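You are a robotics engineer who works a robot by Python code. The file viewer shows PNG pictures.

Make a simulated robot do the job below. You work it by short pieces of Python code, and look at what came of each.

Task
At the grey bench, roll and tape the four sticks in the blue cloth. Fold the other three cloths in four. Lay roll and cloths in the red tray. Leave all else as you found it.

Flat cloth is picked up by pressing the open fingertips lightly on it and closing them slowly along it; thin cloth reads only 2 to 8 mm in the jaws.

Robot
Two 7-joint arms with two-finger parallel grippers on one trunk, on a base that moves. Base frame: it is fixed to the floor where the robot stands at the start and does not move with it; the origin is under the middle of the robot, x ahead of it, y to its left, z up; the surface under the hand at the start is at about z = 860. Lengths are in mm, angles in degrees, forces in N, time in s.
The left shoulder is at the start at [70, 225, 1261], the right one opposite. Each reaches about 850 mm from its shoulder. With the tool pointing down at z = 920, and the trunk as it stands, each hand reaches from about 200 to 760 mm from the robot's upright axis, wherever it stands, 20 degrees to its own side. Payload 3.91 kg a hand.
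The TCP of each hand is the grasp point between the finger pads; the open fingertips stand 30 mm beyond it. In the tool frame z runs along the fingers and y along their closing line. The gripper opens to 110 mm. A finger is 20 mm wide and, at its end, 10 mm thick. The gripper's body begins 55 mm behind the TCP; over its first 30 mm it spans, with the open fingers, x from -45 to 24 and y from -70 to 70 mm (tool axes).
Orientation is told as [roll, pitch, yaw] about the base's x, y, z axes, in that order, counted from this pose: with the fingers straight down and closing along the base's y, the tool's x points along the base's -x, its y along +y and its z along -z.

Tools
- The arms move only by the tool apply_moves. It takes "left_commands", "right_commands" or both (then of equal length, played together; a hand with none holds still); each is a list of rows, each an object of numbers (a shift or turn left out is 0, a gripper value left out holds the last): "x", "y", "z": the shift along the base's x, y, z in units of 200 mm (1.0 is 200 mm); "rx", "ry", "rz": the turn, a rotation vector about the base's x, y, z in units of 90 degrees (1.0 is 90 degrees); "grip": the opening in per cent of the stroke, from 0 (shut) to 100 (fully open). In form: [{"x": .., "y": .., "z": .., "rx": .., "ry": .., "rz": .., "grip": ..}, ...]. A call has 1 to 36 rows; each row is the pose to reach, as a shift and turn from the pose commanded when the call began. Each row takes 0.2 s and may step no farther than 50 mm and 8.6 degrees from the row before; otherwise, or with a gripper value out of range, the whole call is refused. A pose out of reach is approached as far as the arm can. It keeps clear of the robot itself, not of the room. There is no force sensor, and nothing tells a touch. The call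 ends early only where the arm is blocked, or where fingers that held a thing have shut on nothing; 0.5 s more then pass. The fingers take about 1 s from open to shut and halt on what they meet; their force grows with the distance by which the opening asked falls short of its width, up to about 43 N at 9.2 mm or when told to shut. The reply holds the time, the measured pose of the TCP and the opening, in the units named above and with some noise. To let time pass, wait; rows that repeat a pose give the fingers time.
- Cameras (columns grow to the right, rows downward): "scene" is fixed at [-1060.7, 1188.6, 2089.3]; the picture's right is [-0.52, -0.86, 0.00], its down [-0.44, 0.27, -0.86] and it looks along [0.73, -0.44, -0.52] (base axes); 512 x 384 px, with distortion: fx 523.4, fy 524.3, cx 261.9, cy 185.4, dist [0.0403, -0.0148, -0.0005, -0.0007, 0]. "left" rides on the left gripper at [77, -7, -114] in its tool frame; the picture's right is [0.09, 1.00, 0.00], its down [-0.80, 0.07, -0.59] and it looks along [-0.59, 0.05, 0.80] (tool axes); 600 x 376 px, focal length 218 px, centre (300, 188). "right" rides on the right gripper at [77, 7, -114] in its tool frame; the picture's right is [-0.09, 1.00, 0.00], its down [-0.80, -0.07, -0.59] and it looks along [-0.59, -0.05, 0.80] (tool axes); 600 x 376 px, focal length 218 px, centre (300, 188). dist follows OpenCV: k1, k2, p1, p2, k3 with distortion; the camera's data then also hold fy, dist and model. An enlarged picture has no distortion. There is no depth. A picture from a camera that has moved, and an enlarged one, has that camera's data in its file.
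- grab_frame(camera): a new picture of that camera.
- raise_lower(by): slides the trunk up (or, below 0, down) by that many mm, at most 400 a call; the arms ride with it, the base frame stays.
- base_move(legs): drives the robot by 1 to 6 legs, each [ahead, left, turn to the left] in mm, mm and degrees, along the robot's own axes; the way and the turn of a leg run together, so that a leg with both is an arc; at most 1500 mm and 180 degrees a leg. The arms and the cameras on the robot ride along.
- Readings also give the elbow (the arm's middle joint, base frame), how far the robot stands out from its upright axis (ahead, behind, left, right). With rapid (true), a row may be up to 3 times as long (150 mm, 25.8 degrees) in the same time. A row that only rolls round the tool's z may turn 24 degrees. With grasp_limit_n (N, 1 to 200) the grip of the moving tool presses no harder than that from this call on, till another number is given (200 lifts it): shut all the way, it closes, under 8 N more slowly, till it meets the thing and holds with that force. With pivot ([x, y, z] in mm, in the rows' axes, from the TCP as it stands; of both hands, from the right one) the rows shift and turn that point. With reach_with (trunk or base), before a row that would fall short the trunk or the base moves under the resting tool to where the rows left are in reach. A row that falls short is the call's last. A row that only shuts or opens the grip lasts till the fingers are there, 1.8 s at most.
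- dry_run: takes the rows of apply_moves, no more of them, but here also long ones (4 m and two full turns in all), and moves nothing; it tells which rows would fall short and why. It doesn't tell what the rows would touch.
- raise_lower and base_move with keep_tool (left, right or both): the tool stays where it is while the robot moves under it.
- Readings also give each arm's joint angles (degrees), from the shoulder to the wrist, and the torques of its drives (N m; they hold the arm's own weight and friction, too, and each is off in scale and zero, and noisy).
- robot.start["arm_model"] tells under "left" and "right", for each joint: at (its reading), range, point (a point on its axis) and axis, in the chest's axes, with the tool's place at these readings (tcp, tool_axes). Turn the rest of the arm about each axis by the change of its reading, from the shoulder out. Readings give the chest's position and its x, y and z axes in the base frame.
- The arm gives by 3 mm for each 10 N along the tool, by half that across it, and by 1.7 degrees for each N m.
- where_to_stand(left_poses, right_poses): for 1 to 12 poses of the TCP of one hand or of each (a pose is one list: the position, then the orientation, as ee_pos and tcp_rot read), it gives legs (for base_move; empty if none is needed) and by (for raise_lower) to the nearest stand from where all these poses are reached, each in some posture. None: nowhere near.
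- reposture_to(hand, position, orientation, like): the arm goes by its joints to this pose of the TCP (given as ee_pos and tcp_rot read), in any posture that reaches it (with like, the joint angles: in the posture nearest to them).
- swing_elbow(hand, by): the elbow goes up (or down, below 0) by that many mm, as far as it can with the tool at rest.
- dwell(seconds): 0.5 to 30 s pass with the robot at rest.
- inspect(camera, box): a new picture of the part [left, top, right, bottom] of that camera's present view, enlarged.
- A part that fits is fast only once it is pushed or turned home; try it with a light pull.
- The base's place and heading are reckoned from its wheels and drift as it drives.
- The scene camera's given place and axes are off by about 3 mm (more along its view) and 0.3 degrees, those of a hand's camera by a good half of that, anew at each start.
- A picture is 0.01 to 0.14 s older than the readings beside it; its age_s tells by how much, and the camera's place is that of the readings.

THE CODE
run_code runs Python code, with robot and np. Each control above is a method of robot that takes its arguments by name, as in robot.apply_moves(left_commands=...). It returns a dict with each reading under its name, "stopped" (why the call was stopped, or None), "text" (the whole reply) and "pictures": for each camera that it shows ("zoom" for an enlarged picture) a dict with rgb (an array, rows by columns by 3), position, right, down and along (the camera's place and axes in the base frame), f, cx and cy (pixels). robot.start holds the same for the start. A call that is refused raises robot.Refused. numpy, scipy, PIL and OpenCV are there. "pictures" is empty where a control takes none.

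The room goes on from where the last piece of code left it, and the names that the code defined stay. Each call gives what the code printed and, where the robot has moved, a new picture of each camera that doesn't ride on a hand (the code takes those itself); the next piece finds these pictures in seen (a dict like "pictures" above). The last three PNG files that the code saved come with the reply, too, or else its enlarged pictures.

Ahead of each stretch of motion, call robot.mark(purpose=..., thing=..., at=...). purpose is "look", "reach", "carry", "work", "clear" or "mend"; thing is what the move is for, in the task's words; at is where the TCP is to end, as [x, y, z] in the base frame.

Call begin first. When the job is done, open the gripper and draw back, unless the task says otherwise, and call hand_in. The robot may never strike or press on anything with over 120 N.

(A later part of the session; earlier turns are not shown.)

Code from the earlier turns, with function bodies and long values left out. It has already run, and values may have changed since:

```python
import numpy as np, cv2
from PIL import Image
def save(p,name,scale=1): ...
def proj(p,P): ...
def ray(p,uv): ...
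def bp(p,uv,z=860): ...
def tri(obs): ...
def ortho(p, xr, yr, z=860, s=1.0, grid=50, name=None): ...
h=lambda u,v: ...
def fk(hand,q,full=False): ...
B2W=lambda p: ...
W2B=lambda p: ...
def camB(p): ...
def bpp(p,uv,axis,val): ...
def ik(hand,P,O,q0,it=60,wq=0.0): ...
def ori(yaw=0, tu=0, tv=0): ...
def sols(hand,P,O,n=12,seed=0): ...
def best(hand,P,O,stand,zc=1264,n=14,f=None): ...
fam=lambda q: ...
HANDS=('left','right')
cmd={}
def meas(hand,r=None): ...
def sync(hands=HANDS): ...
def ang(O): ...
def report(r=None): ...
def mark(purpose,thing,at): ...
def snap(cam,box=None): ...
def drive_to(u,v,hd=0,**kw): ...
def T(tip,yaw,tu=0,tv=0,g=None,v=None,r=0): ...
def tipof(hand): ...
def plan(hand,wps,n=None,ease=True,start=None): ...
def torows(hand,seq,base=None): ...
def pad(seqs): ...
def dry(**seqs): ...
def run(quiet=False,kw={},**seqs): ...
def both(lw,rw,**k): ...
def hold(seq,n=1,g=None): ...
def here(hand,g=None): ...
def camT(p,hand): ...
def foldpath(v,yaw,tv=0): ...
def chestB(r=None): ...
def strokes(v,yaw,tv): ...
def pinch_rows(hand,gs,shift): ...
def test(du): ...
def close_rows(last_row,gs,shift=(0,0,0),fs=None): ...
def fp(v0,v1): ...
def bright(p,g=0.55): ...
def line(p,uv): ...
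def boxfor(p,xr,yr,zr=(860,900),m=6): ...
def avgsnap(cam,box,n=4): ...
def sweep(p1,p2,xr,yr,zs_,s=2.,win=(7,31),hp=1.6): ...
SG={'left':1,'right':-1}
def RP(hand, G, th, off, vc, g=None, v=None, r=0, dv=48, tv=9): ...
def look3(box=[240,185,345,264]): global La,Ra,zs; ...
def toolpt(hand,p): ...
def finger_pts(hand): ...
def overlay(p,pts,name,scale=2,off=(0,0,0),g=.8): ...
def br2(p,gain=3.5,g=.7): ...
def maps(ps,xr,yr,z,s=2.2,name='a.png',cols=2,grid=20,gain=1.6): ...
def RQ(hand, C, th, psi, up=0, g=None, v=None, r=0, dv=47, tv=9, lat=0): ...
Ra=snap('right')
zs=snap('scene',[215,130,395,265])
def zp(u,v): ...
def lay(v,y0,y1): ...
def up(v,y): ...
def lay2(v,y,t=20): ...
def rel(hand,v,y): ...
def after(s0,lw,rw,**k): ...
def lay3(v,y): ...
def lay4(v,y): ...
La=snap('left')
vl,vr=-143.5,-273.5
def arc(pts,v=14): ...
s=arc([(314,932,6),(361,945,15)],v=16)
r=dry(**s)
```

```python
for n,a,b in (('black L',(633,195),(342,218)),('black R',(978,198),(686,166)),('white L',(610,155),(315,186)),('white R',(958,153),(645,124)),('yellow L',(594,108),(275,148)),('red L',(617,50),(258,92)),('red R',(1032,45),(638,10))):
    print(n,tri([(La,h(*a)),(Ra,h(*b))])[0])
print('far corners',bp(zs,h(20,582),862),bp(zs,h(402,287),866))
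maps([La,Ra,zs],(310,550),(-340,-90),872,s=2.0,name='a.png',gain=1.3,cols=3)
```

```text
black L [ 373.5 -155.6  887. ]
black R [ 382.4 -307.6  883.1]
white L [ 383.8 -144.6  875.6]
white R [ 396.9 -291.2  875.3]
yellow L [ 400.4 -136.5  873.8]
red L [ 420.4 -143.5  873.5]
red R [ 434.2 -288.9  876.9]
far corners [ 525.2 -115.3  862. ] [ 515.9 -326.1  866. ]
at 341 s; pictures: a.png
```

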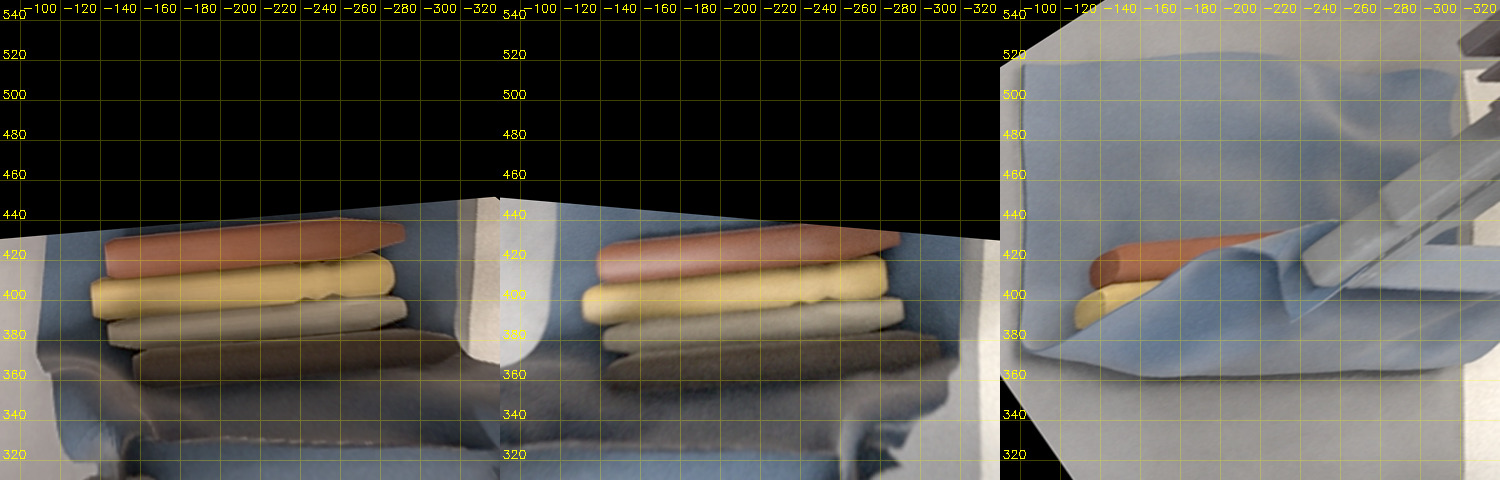

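```python
def arc2(pts,v=12): return both([T([u+d,vl,z+e],-180,t,v=v,r=8) for u,z,t,d,e in pts],[T([u,vr,z],180,t,v=v,r=8) for u,z,t,d,e in pts])
s=arc2([(380,952,19,5,2),(403,946,24,7,2)]); r=dry(**s); assert 'every row' in r['text']
run(**s); look3([285,160,355,213])
```

```text
6 rows: every row is in reach
t 342.9 stopped None
left [ 421.5 -142.9  975.2] [179.6  24.    0.6] err [-0.7  0.6 -0.2] w 2.7 q [  99.   18. -123.   98.  -63.   28.  -12.]
right [ 415.1 -270.1  974.4] [-179.9   23.8   -0.4] err [-0.1  3.4  1. ] w 2.7 q [  92.   19. -114.   97.  -72.   22.  -13.]
stand [  58.  -215.5] -0.1 chest z 1335.2
at 343 s; pictures: scene, a.png, b.png, c.png
```

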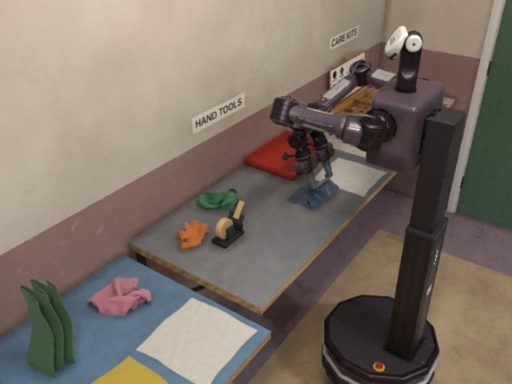

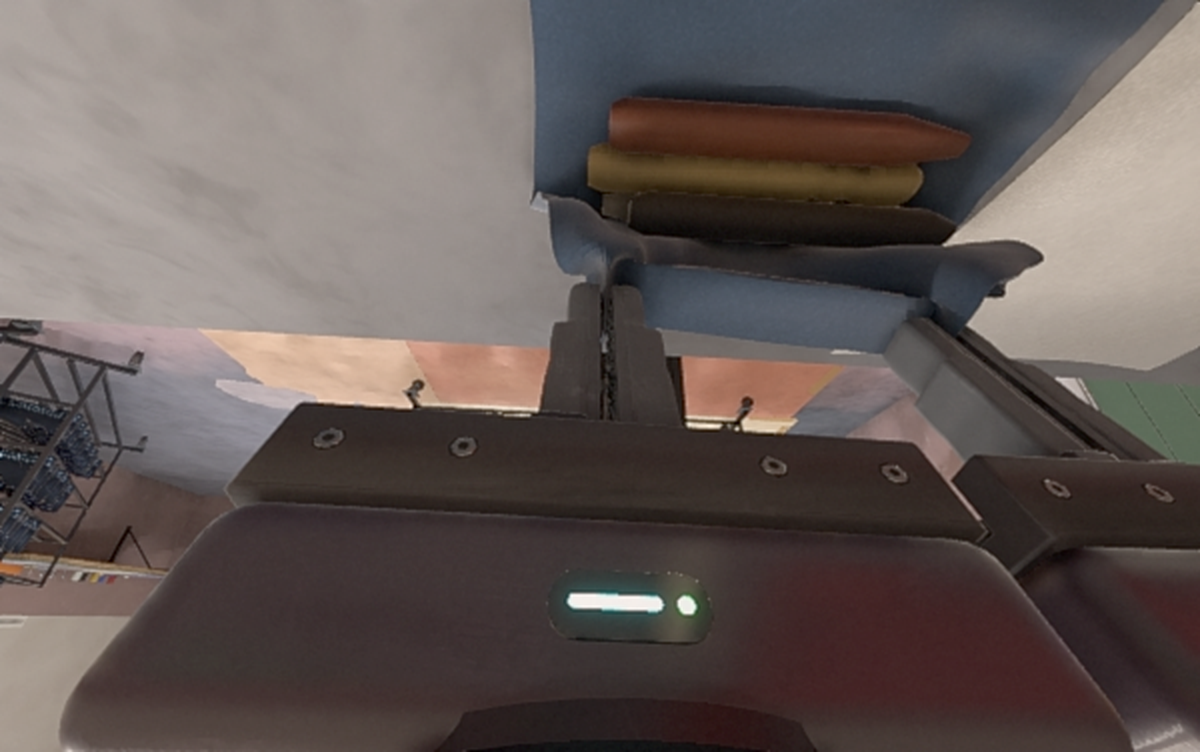

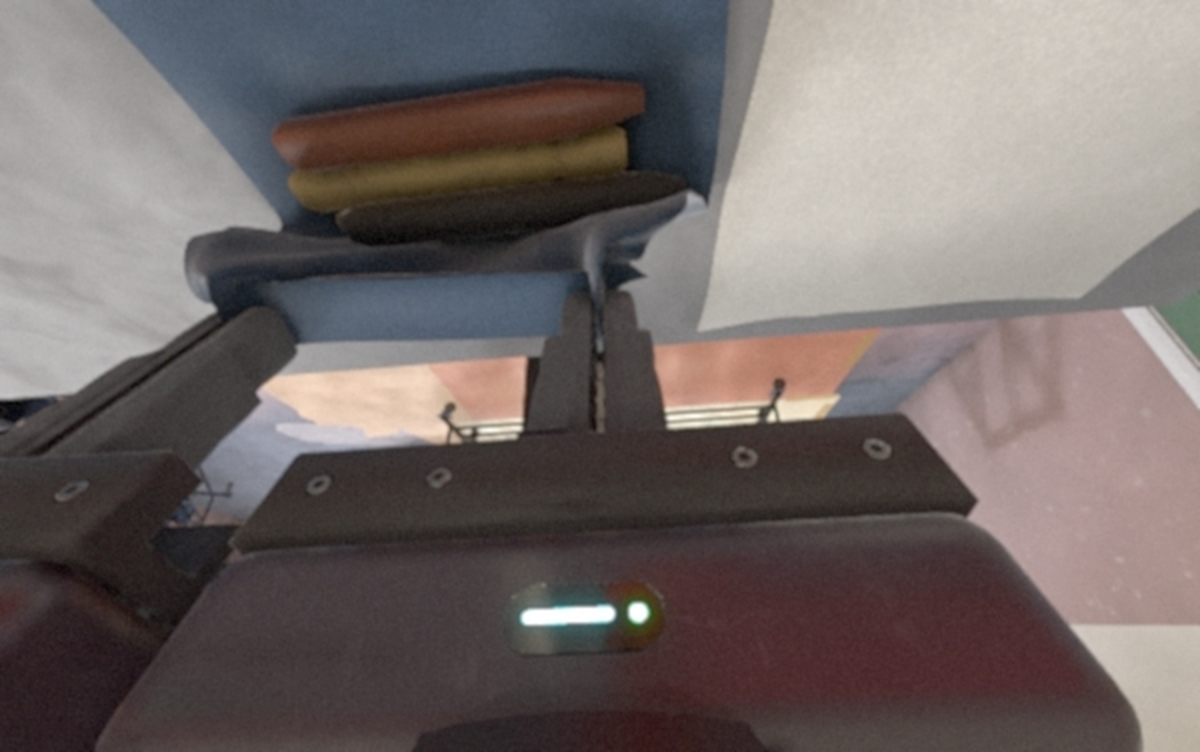

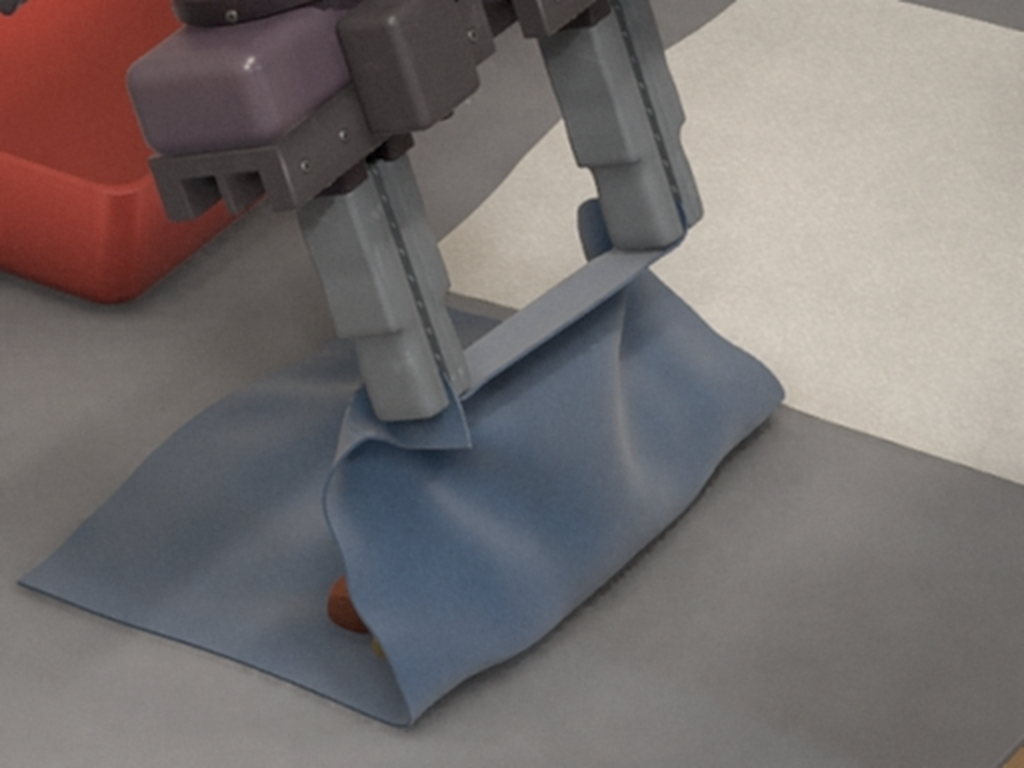

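```python
for n,a,b in (('black L',(630,212),(340,222)),('black R',(953,230),(686,186)),('yellow L',(590,165),(298,190)),('yellow R',(920,180),(626,148)),('red L',(612,122),(283,143)),('red R',(968,141),(644,100))):
    print(n,tri([(La,h(*a)),(Ra,h(*b))])[0])
zl=avgsnap('left',[255,35,515,150]); Image.fromarray(br2(zl,1.6,.55)).resize((1200,752),Image.LANCZOS).save('a.png')
```

```text
black L [ 406.9 -155.9  889.2]
black R [ 407.  -308.4  884.7]
yellow L [ 415.4 -137.   873.7]
yellow R [ 422.1 -283.6  874.8]
red L [ 435.3 -144.7  872.8]
red R [ 440.  -291.1  873.7]
at 343 s; pictures: a.png
```

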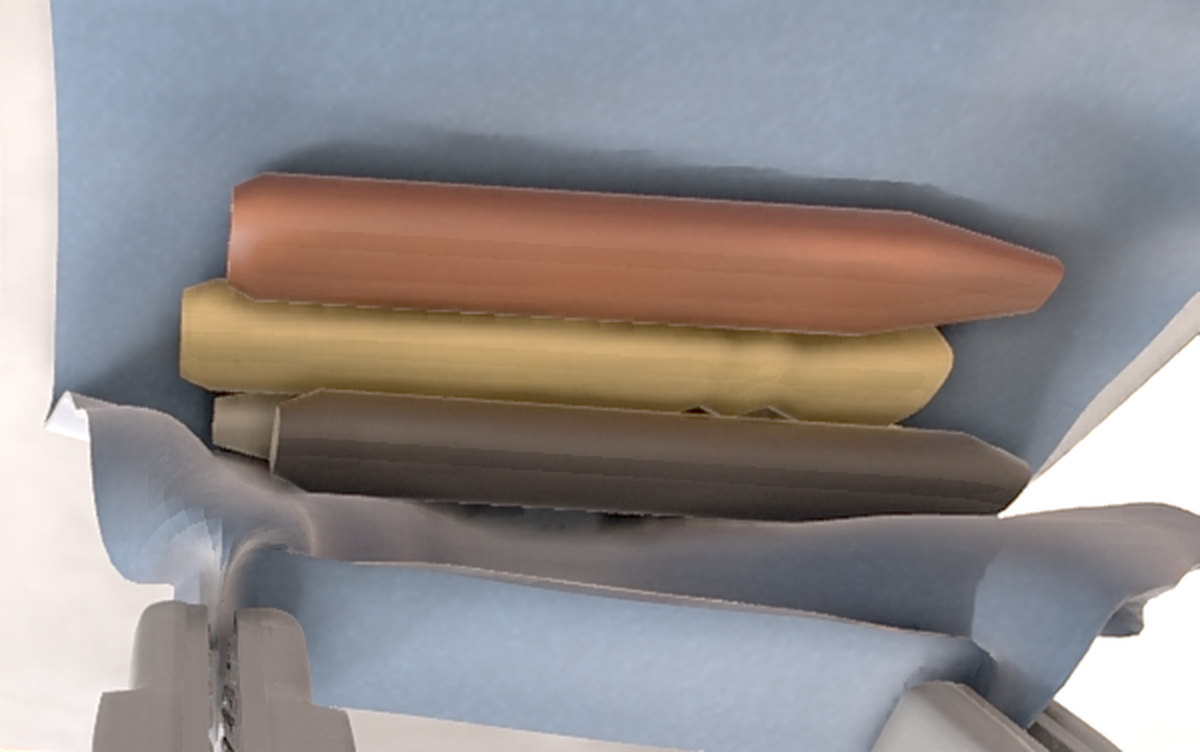

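```python
s=arc2([(427,936,28,5,1),(441,917,33,4,0),(448,901,36,3,0)],v=14)
for k in HANDS:
    P,O,_=s[k][-1]; s[k]+=[(P+[1,SG[k]*3,0],O,20.),(P+[4,SG[k]*8,1],O,36.),(P+[6,SG[k]*10,2],O,40.)]
r=dry(**s); assert 'every row' in r['text']
run(**s); look3([285,160,355,213])
```

```text
10 rows: every row is in reach
t 346.8 stopped None
left [ 474.1 -132.1  927.4] [-180.    36.2   -0.1] err [-0.5  1.4  0.1] w 39.8 q [  98.   -1. -147.   72.  -46.   57.  -16.]
right [ 471.8 -281.8  927.9] [179.9  36.1   0.2] err [0.2 1.7 0.6] w 39.8 q [  92.    1. -136.   66.  -64.   52.  -28.]
stand [  58.  -215.5] -0.1 chest z 1334.8
at 347 s; pictures: scene, a.png, b.png, c.png
```

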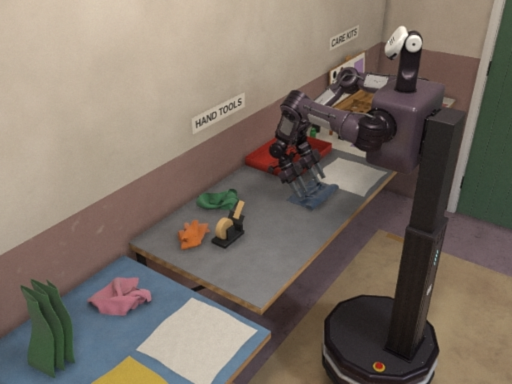

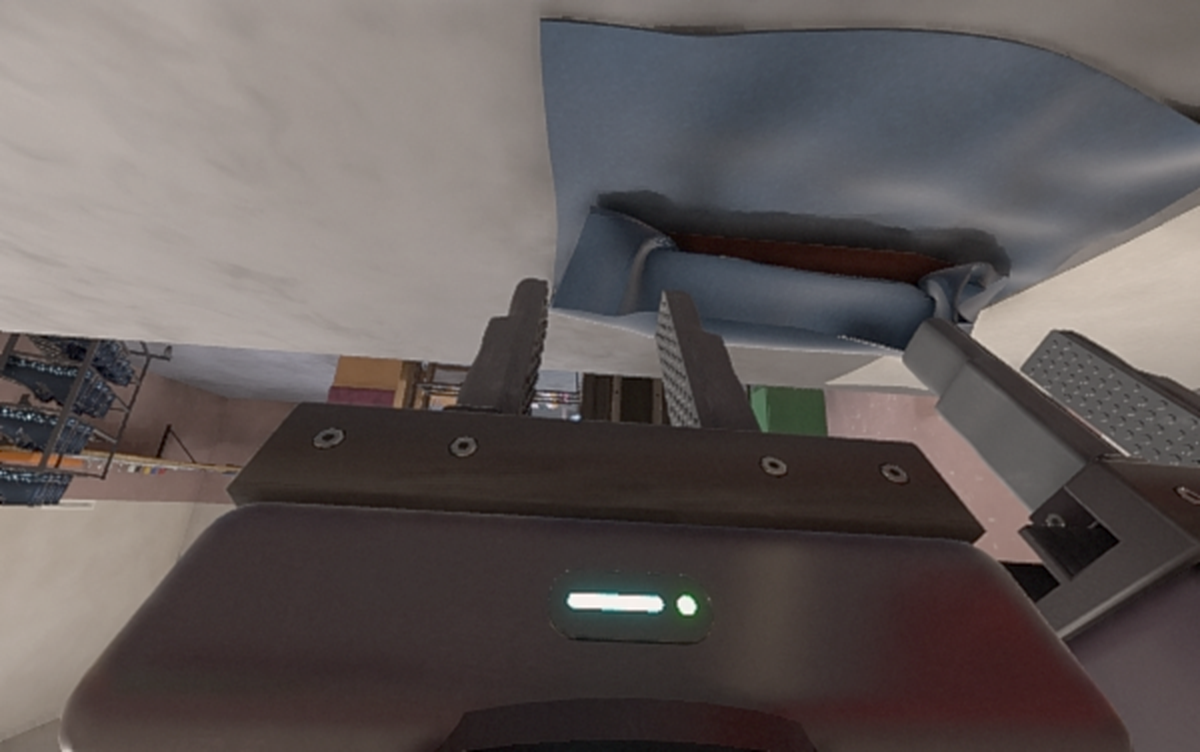

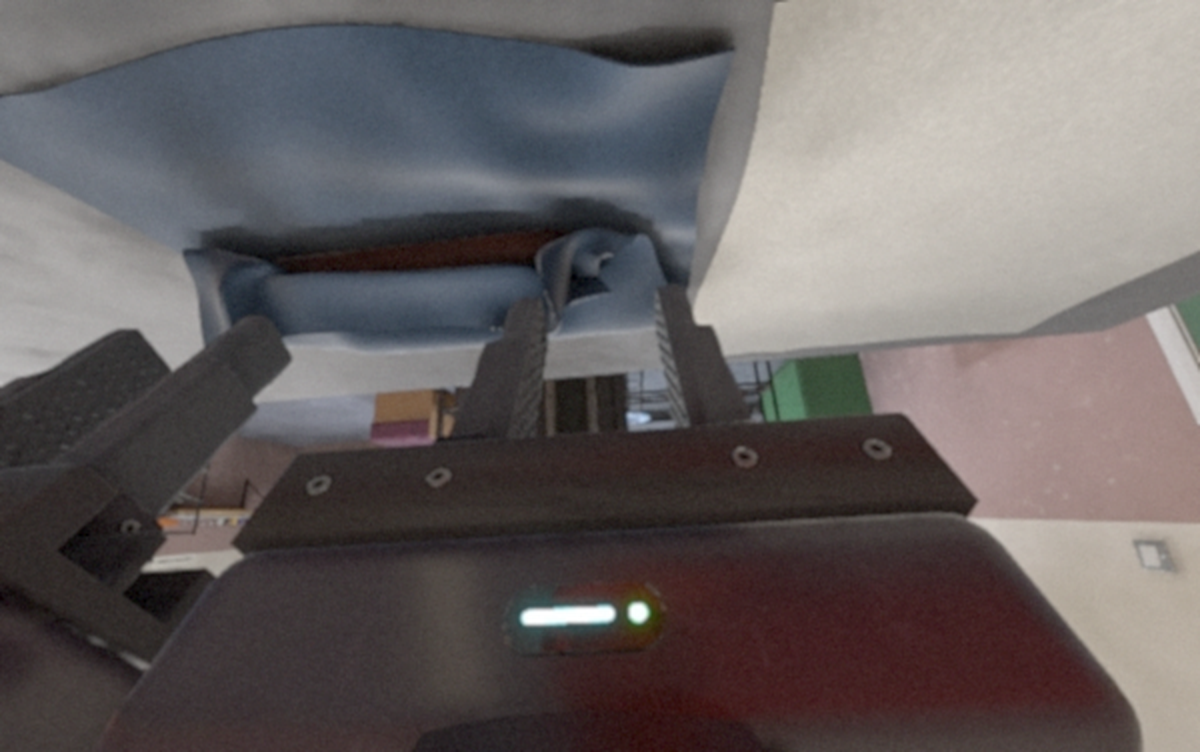

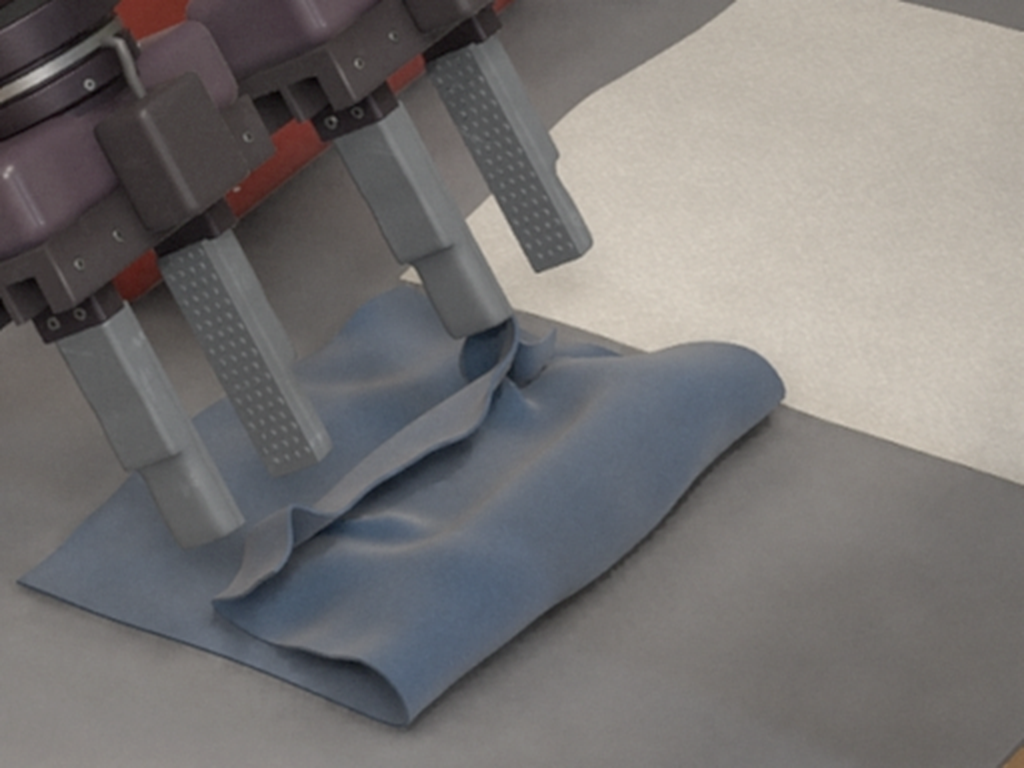

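```python
mark('reach','blue cloth and sticks',[424,-163,960])
vc=-216.5
lw=[T([478,-128,925],-178,28,g=44,r=15,v=24),T([450,-125,945],-130,12,3,g=70,r=25),T([428,-150,938],-92,2,8,g=84,r=10),T([424,vc+48,930],-90,0,9,g=84)]
rw=[T([475,-288,925],178,28,g=44,r=15,v=24),T([450,-305,945],130,12,-3,g=70,r=25),T([428,-282,938],92,2,-8,g=84,r=10),T([424,vc-48,930],90,0,-9,g=84)]
s=both(lw,rw); r=dry(**s); assert 'every row' in r['text']
run(**s); look3([285,160,355,213])
```

```text
14 rows: every row is in reach
t 350.2 stopped None
left [ 423.5 -162.4  959.9] [-90.1   0.    9. ] err [-0.5  1.4  0.3] w 83.7 q [  90.   29. -114.  114.  -59.   -8.   82.]
right [ 422.7 -267.8  960. ] [90.   0.2 -9. ] err [-1.3  1.4  0.4] w 83.7 q [  88.   31. -111.  114.  -62.   -9.   80.]
stand [  58.  -215.5] -0.1 chest z 1335.8
at 350 s; pictures: scene, a.png, b.png, c.png
```

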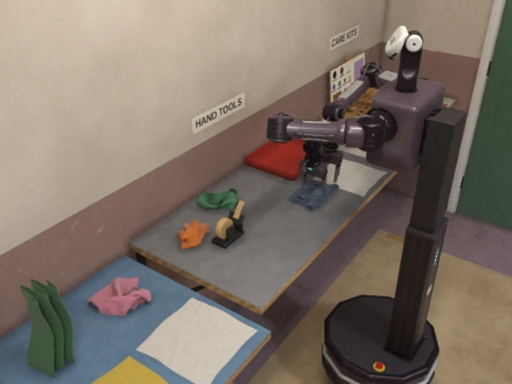

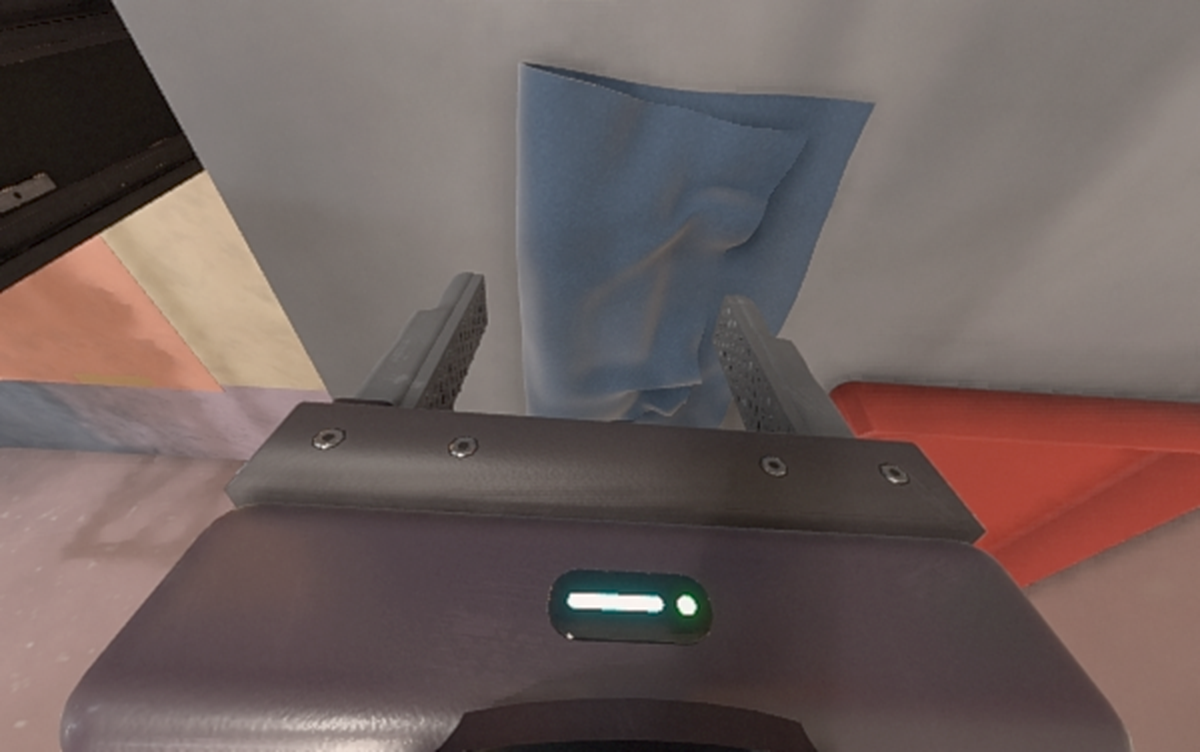

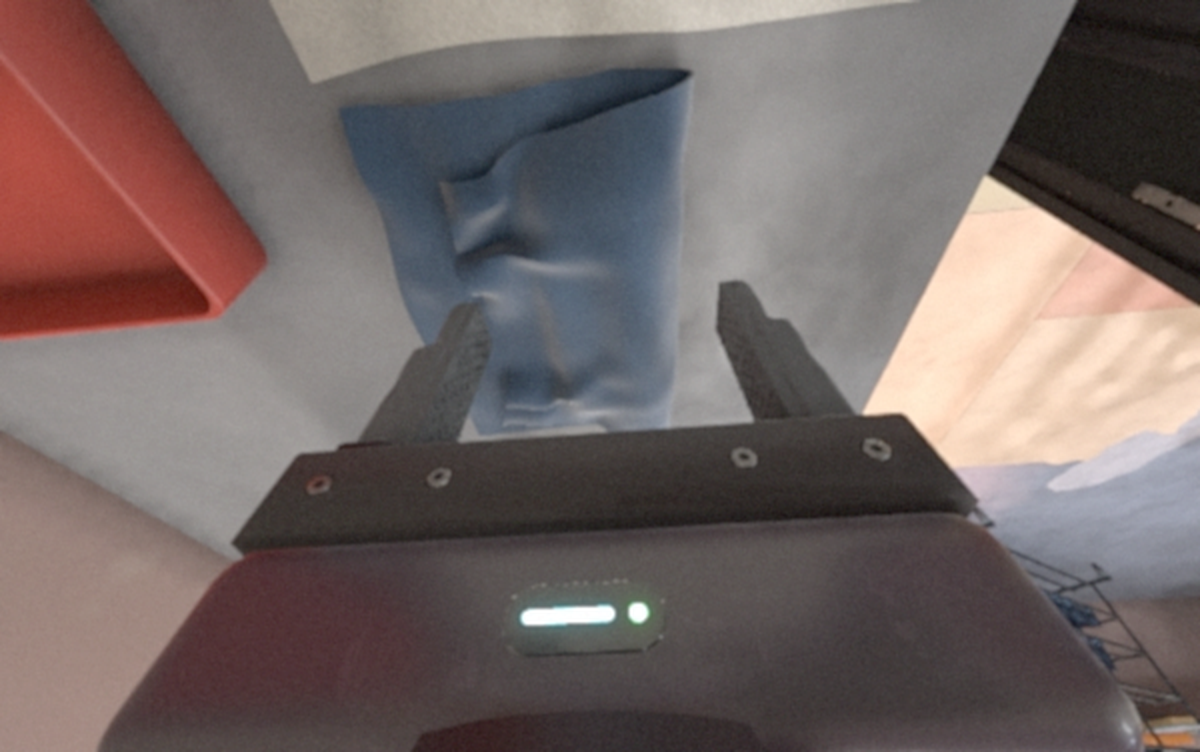

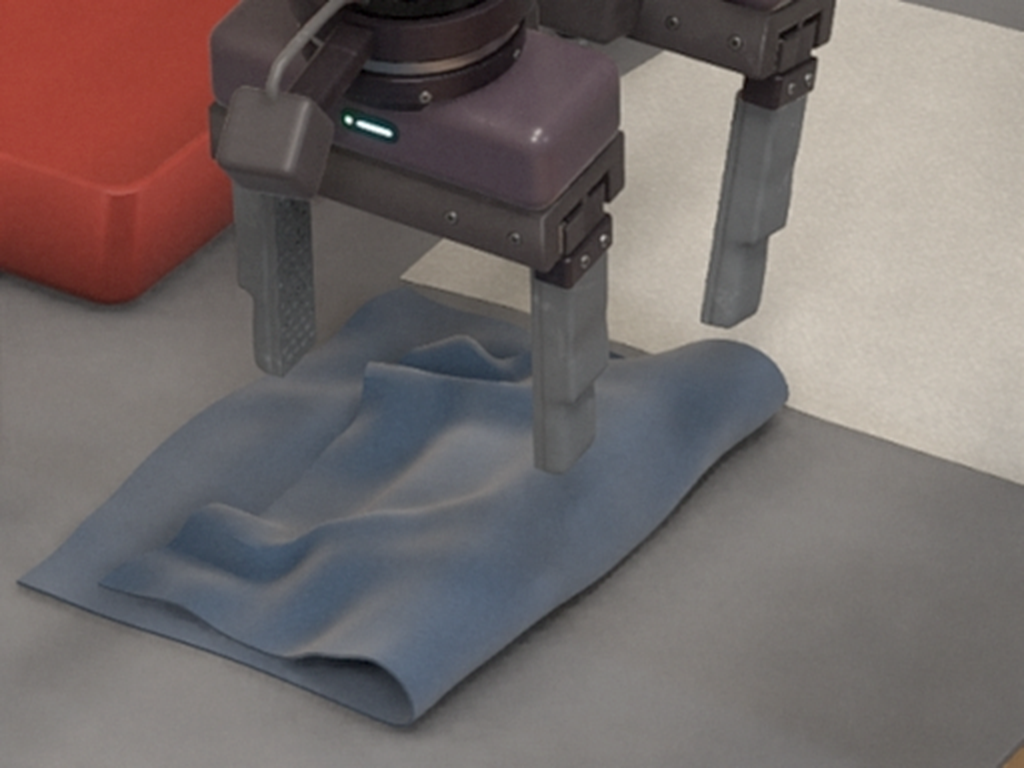

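```python
zl=avgsnap('left',[235,20,465,215]); zr=avgsnap('right',[150,20,380,220],6)
maps([zl,zr],(350,550),(-340,-90),868,s=2.9,name='a.png',gain=1.3,cols=2)
z1=avgsnap('scene',[288,192,322,214],6); Image.fromarray(br2(z1,1.8,.6)).resize((1024,768),Image.LANCZOS).save('b.png')
```

```text
at 350 s; pictures: a.png, b.png
```

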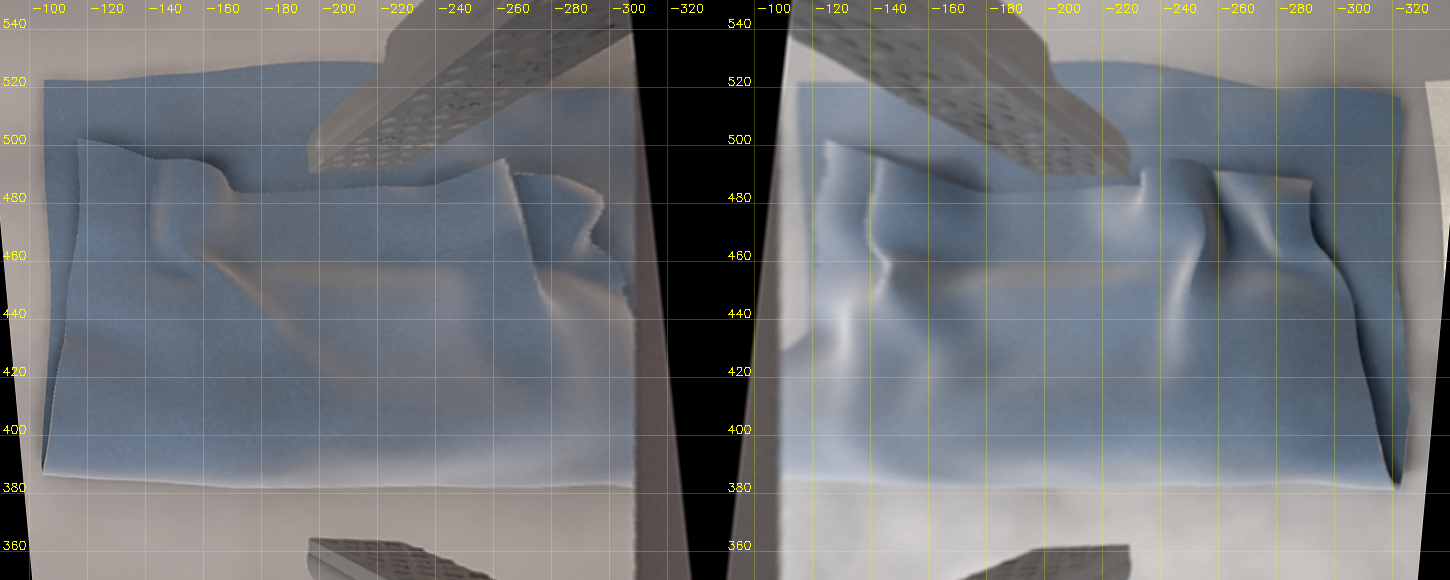

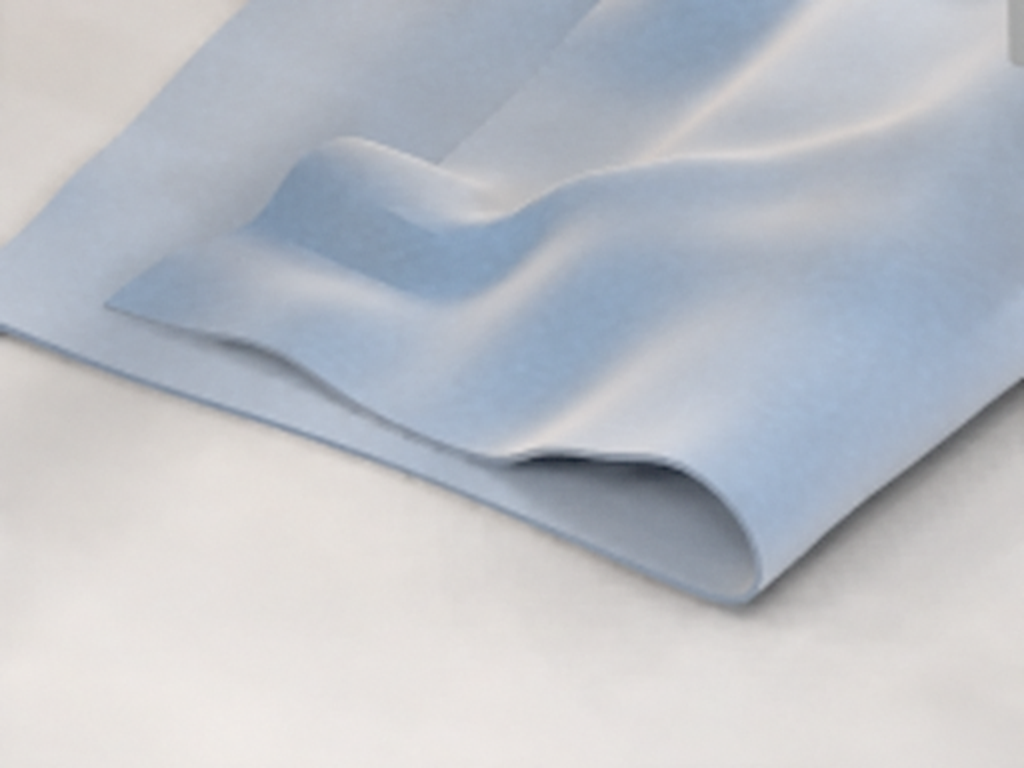

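```python
def AS(u,z,th=0,g=None,v=None,r=0,up=0):
    return [RQ(k,[u,vc,z],th,0,up=up,g=g,v=v,r=r,dv=48) for k in ('left','right')]
def asq(pts,**k): return both([p[0] for p in pts],[p[1] for p in pts],**k)
s=asq([AS(423.5,890,g=84,v=30),AS(423.5,865.8,v=12)])
for k in HANDS:
    P,O,_=s[k][-1]; s[k]+=[(P+[d,0,0],O,g) for d,g in ((0,78),(-1,72),(-2.5,66),(-4,61),(-5,56),(-5,54),(-5,54))]
r=dry(**s); assert 'every row' in r['text']
run(**s,kw=dict(grasp_limit_n=8)); look3([285,160,355,213])
```

```text
12 rows: every row is in reach
t 355.3 stopped None
left [ 417.3 -162.7  895.5] [-90.1  -0.1   9.1] err [-1.2  1.1  0.1] w 53.2 q [  83.   27. -119.  108.  -52.  -13.   76.]
right [ 417.7 -267.8  896.1] [89.9 -0.  -8.9] err [-0.8  1.4  0.7] w 52.6 q [  81.   28. -116.  108.  -54.  -14.   75.]
stand [  58.  -215.5] -0.1 chest z 1334.5
at 355 s; pictures: scene, a.png, b.png, c.png
```

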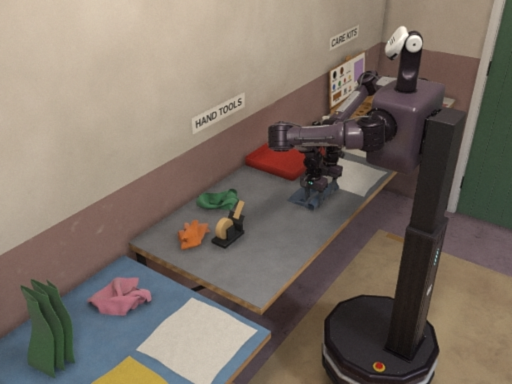

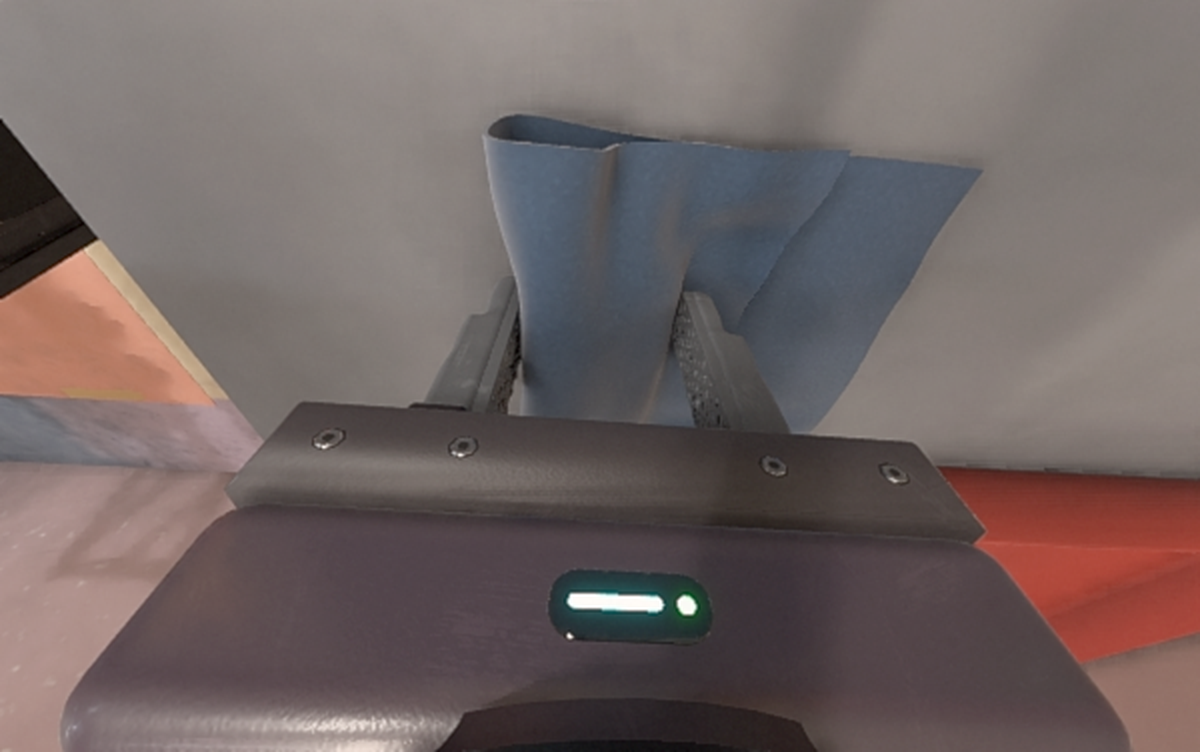

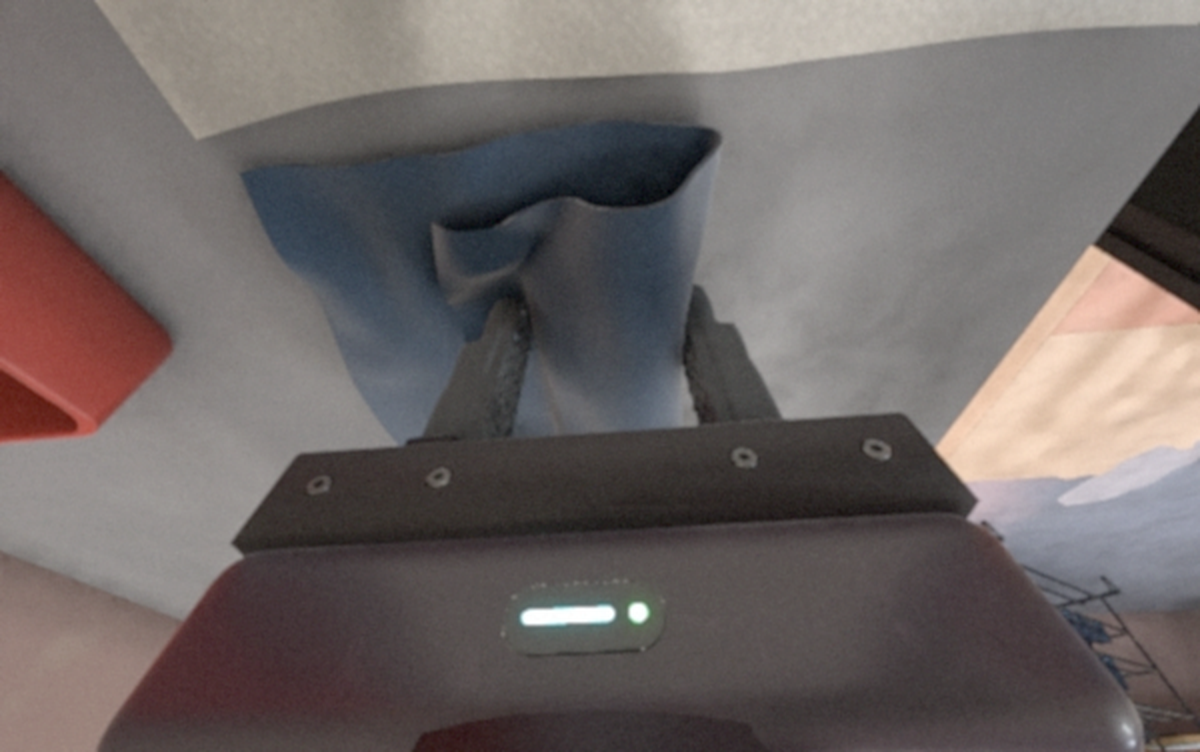

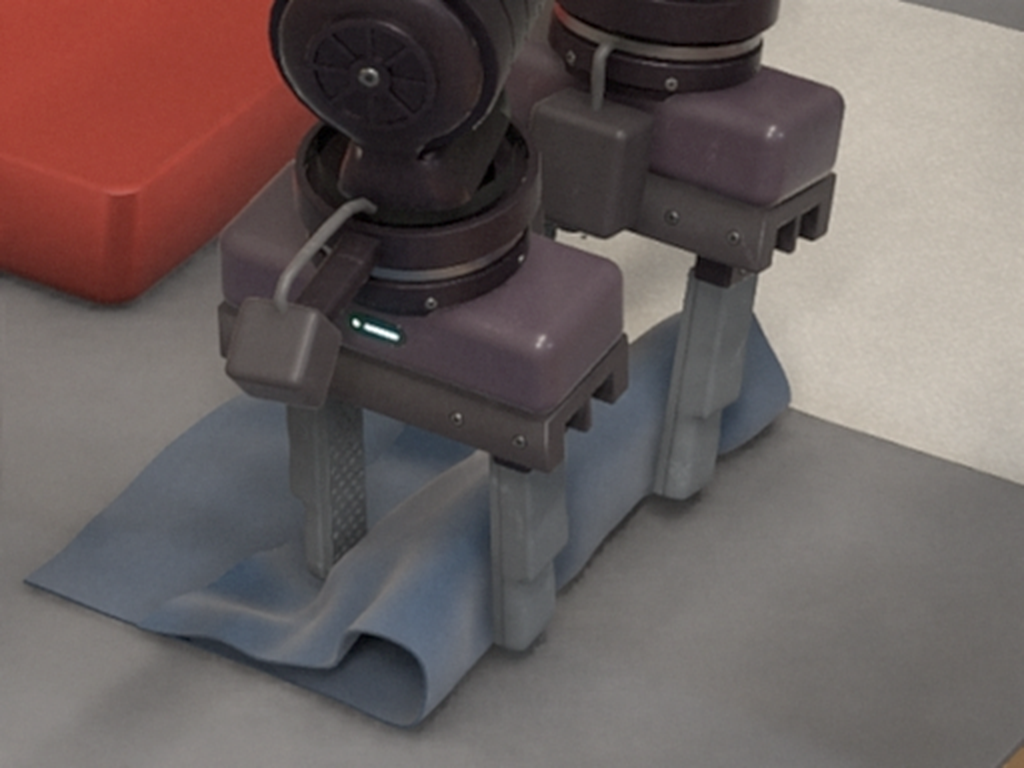

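```python
s={k:[(cmd[k][0]+[d,0,0],cmd[k][1],g) for d,g in ((-1,50),(-3,46),(-5,42),(-6.5,39),(-6.5,39),(-6.5,39))] for k in HANDS}
run(**s,kw=dict(grasp_limit_n=8)); look3([290,170,350,215])
```

```text
t 358.6 stopped None
left [ 411.1 -162.   896. ] [-89.9  -0.1   9.2] err [-0.9  1.8  0.6] w 39.0 q [  83.   27. -118.  109.  -52.  -14.   77.]
right [ 411.5 -267.2  896.7] [89.7 -0.  -9. ] err [-0.5  2.   1.3] w 37.4 q [  81.   29. -116.  109.  -54.  -15.   76.]
stand [  58.1 -215.5] -0.1 chest z 1334.5
at 359 s; pictures: scene, a.png, b.png, c.png
```

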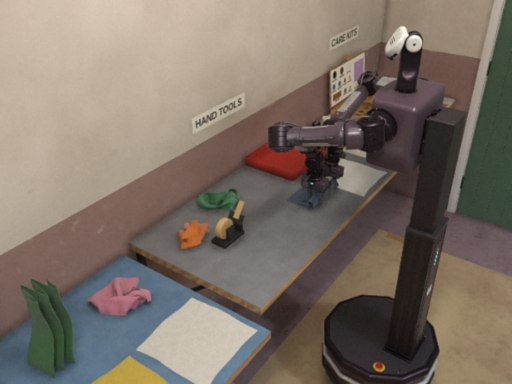

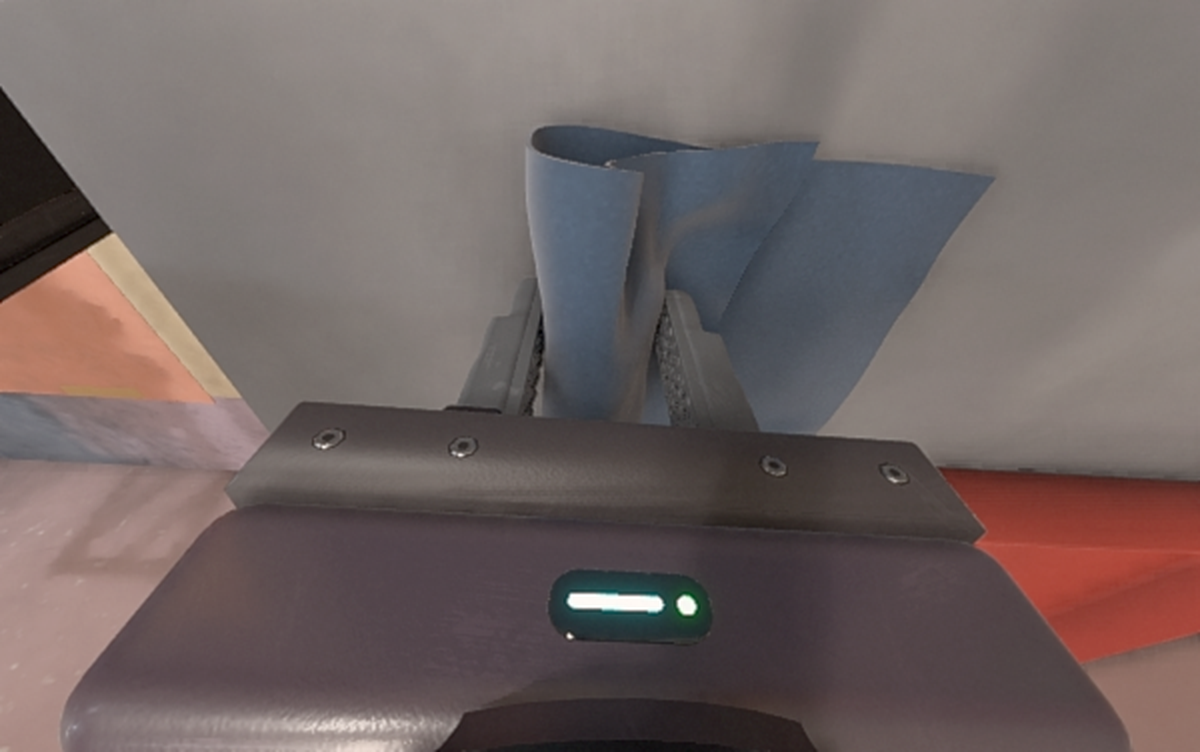

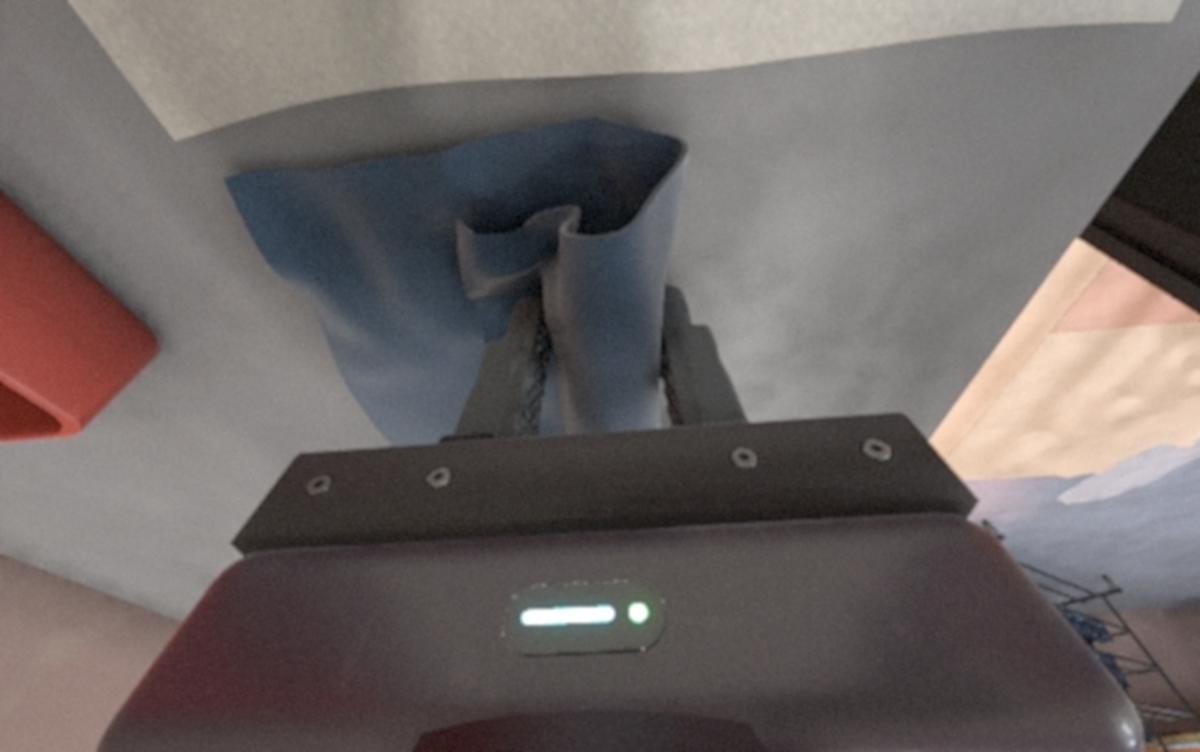

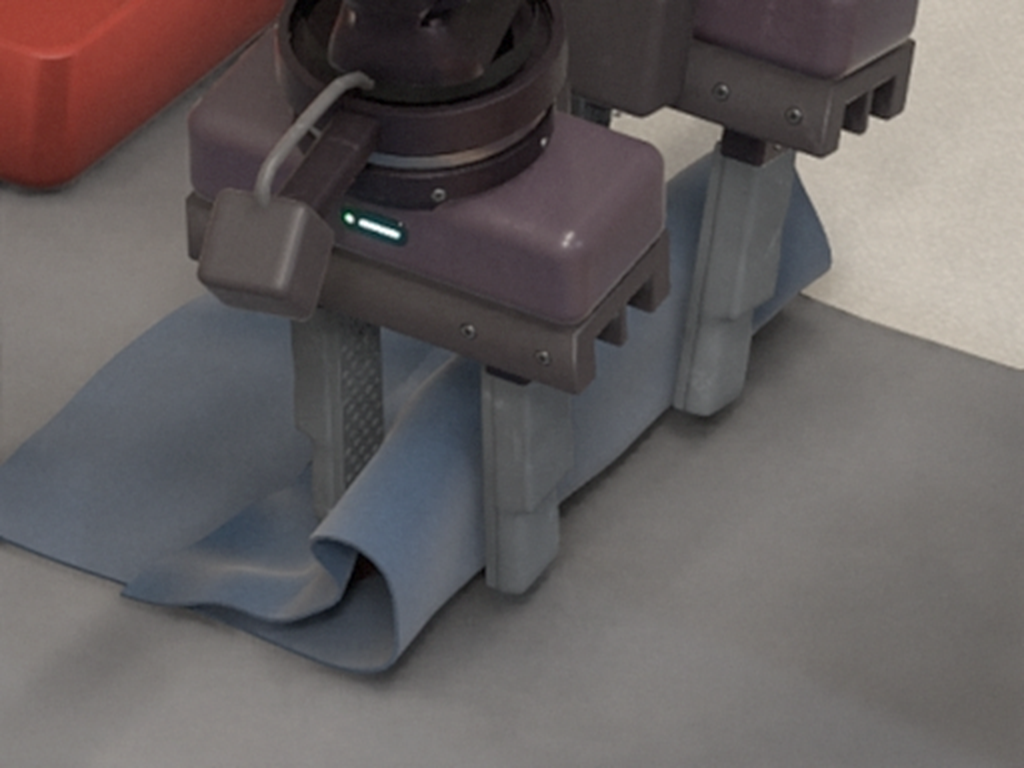

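```python
zl=avgsnap('left',[235,50,435,215],6); zr=avgsnap('right',[200,50,380,220],8)
a=np.array(Image.fromarray(br2(zl,1.6,.6)).resize((1200,752),Image.LANCZOS)); b=np.array(Image.fromarray(br2(zr,2.4,.55)).resize((1200,752),Image.LANCZOS))
Image.fromarray(a).save('a.png'); Image.fromarray(b).save('b.png')
z1=avgsnap('scene',[296,192,324,213],8); Image.fromarray(br2(z1,2,.55)).resize((1024,768),Image.LANCZOS).save('c.png')
print('top edge L',tri([(zs,h(314,541)),(La,h(642,173))]))
print('red end',bp(zs,h(365,575),872),bp(zs,h(365,575),885))
```

```text
top edge L (array([ 412.1, -104.8,  901.1]), [array([-5.7,  0.5]), array([-5.7,  3.2])])
red end [ 413.5 -140.1  872. ] [ 403.9 -122.4  885. ]
at 359 s; pictures: a.png, b.png, c.png
```

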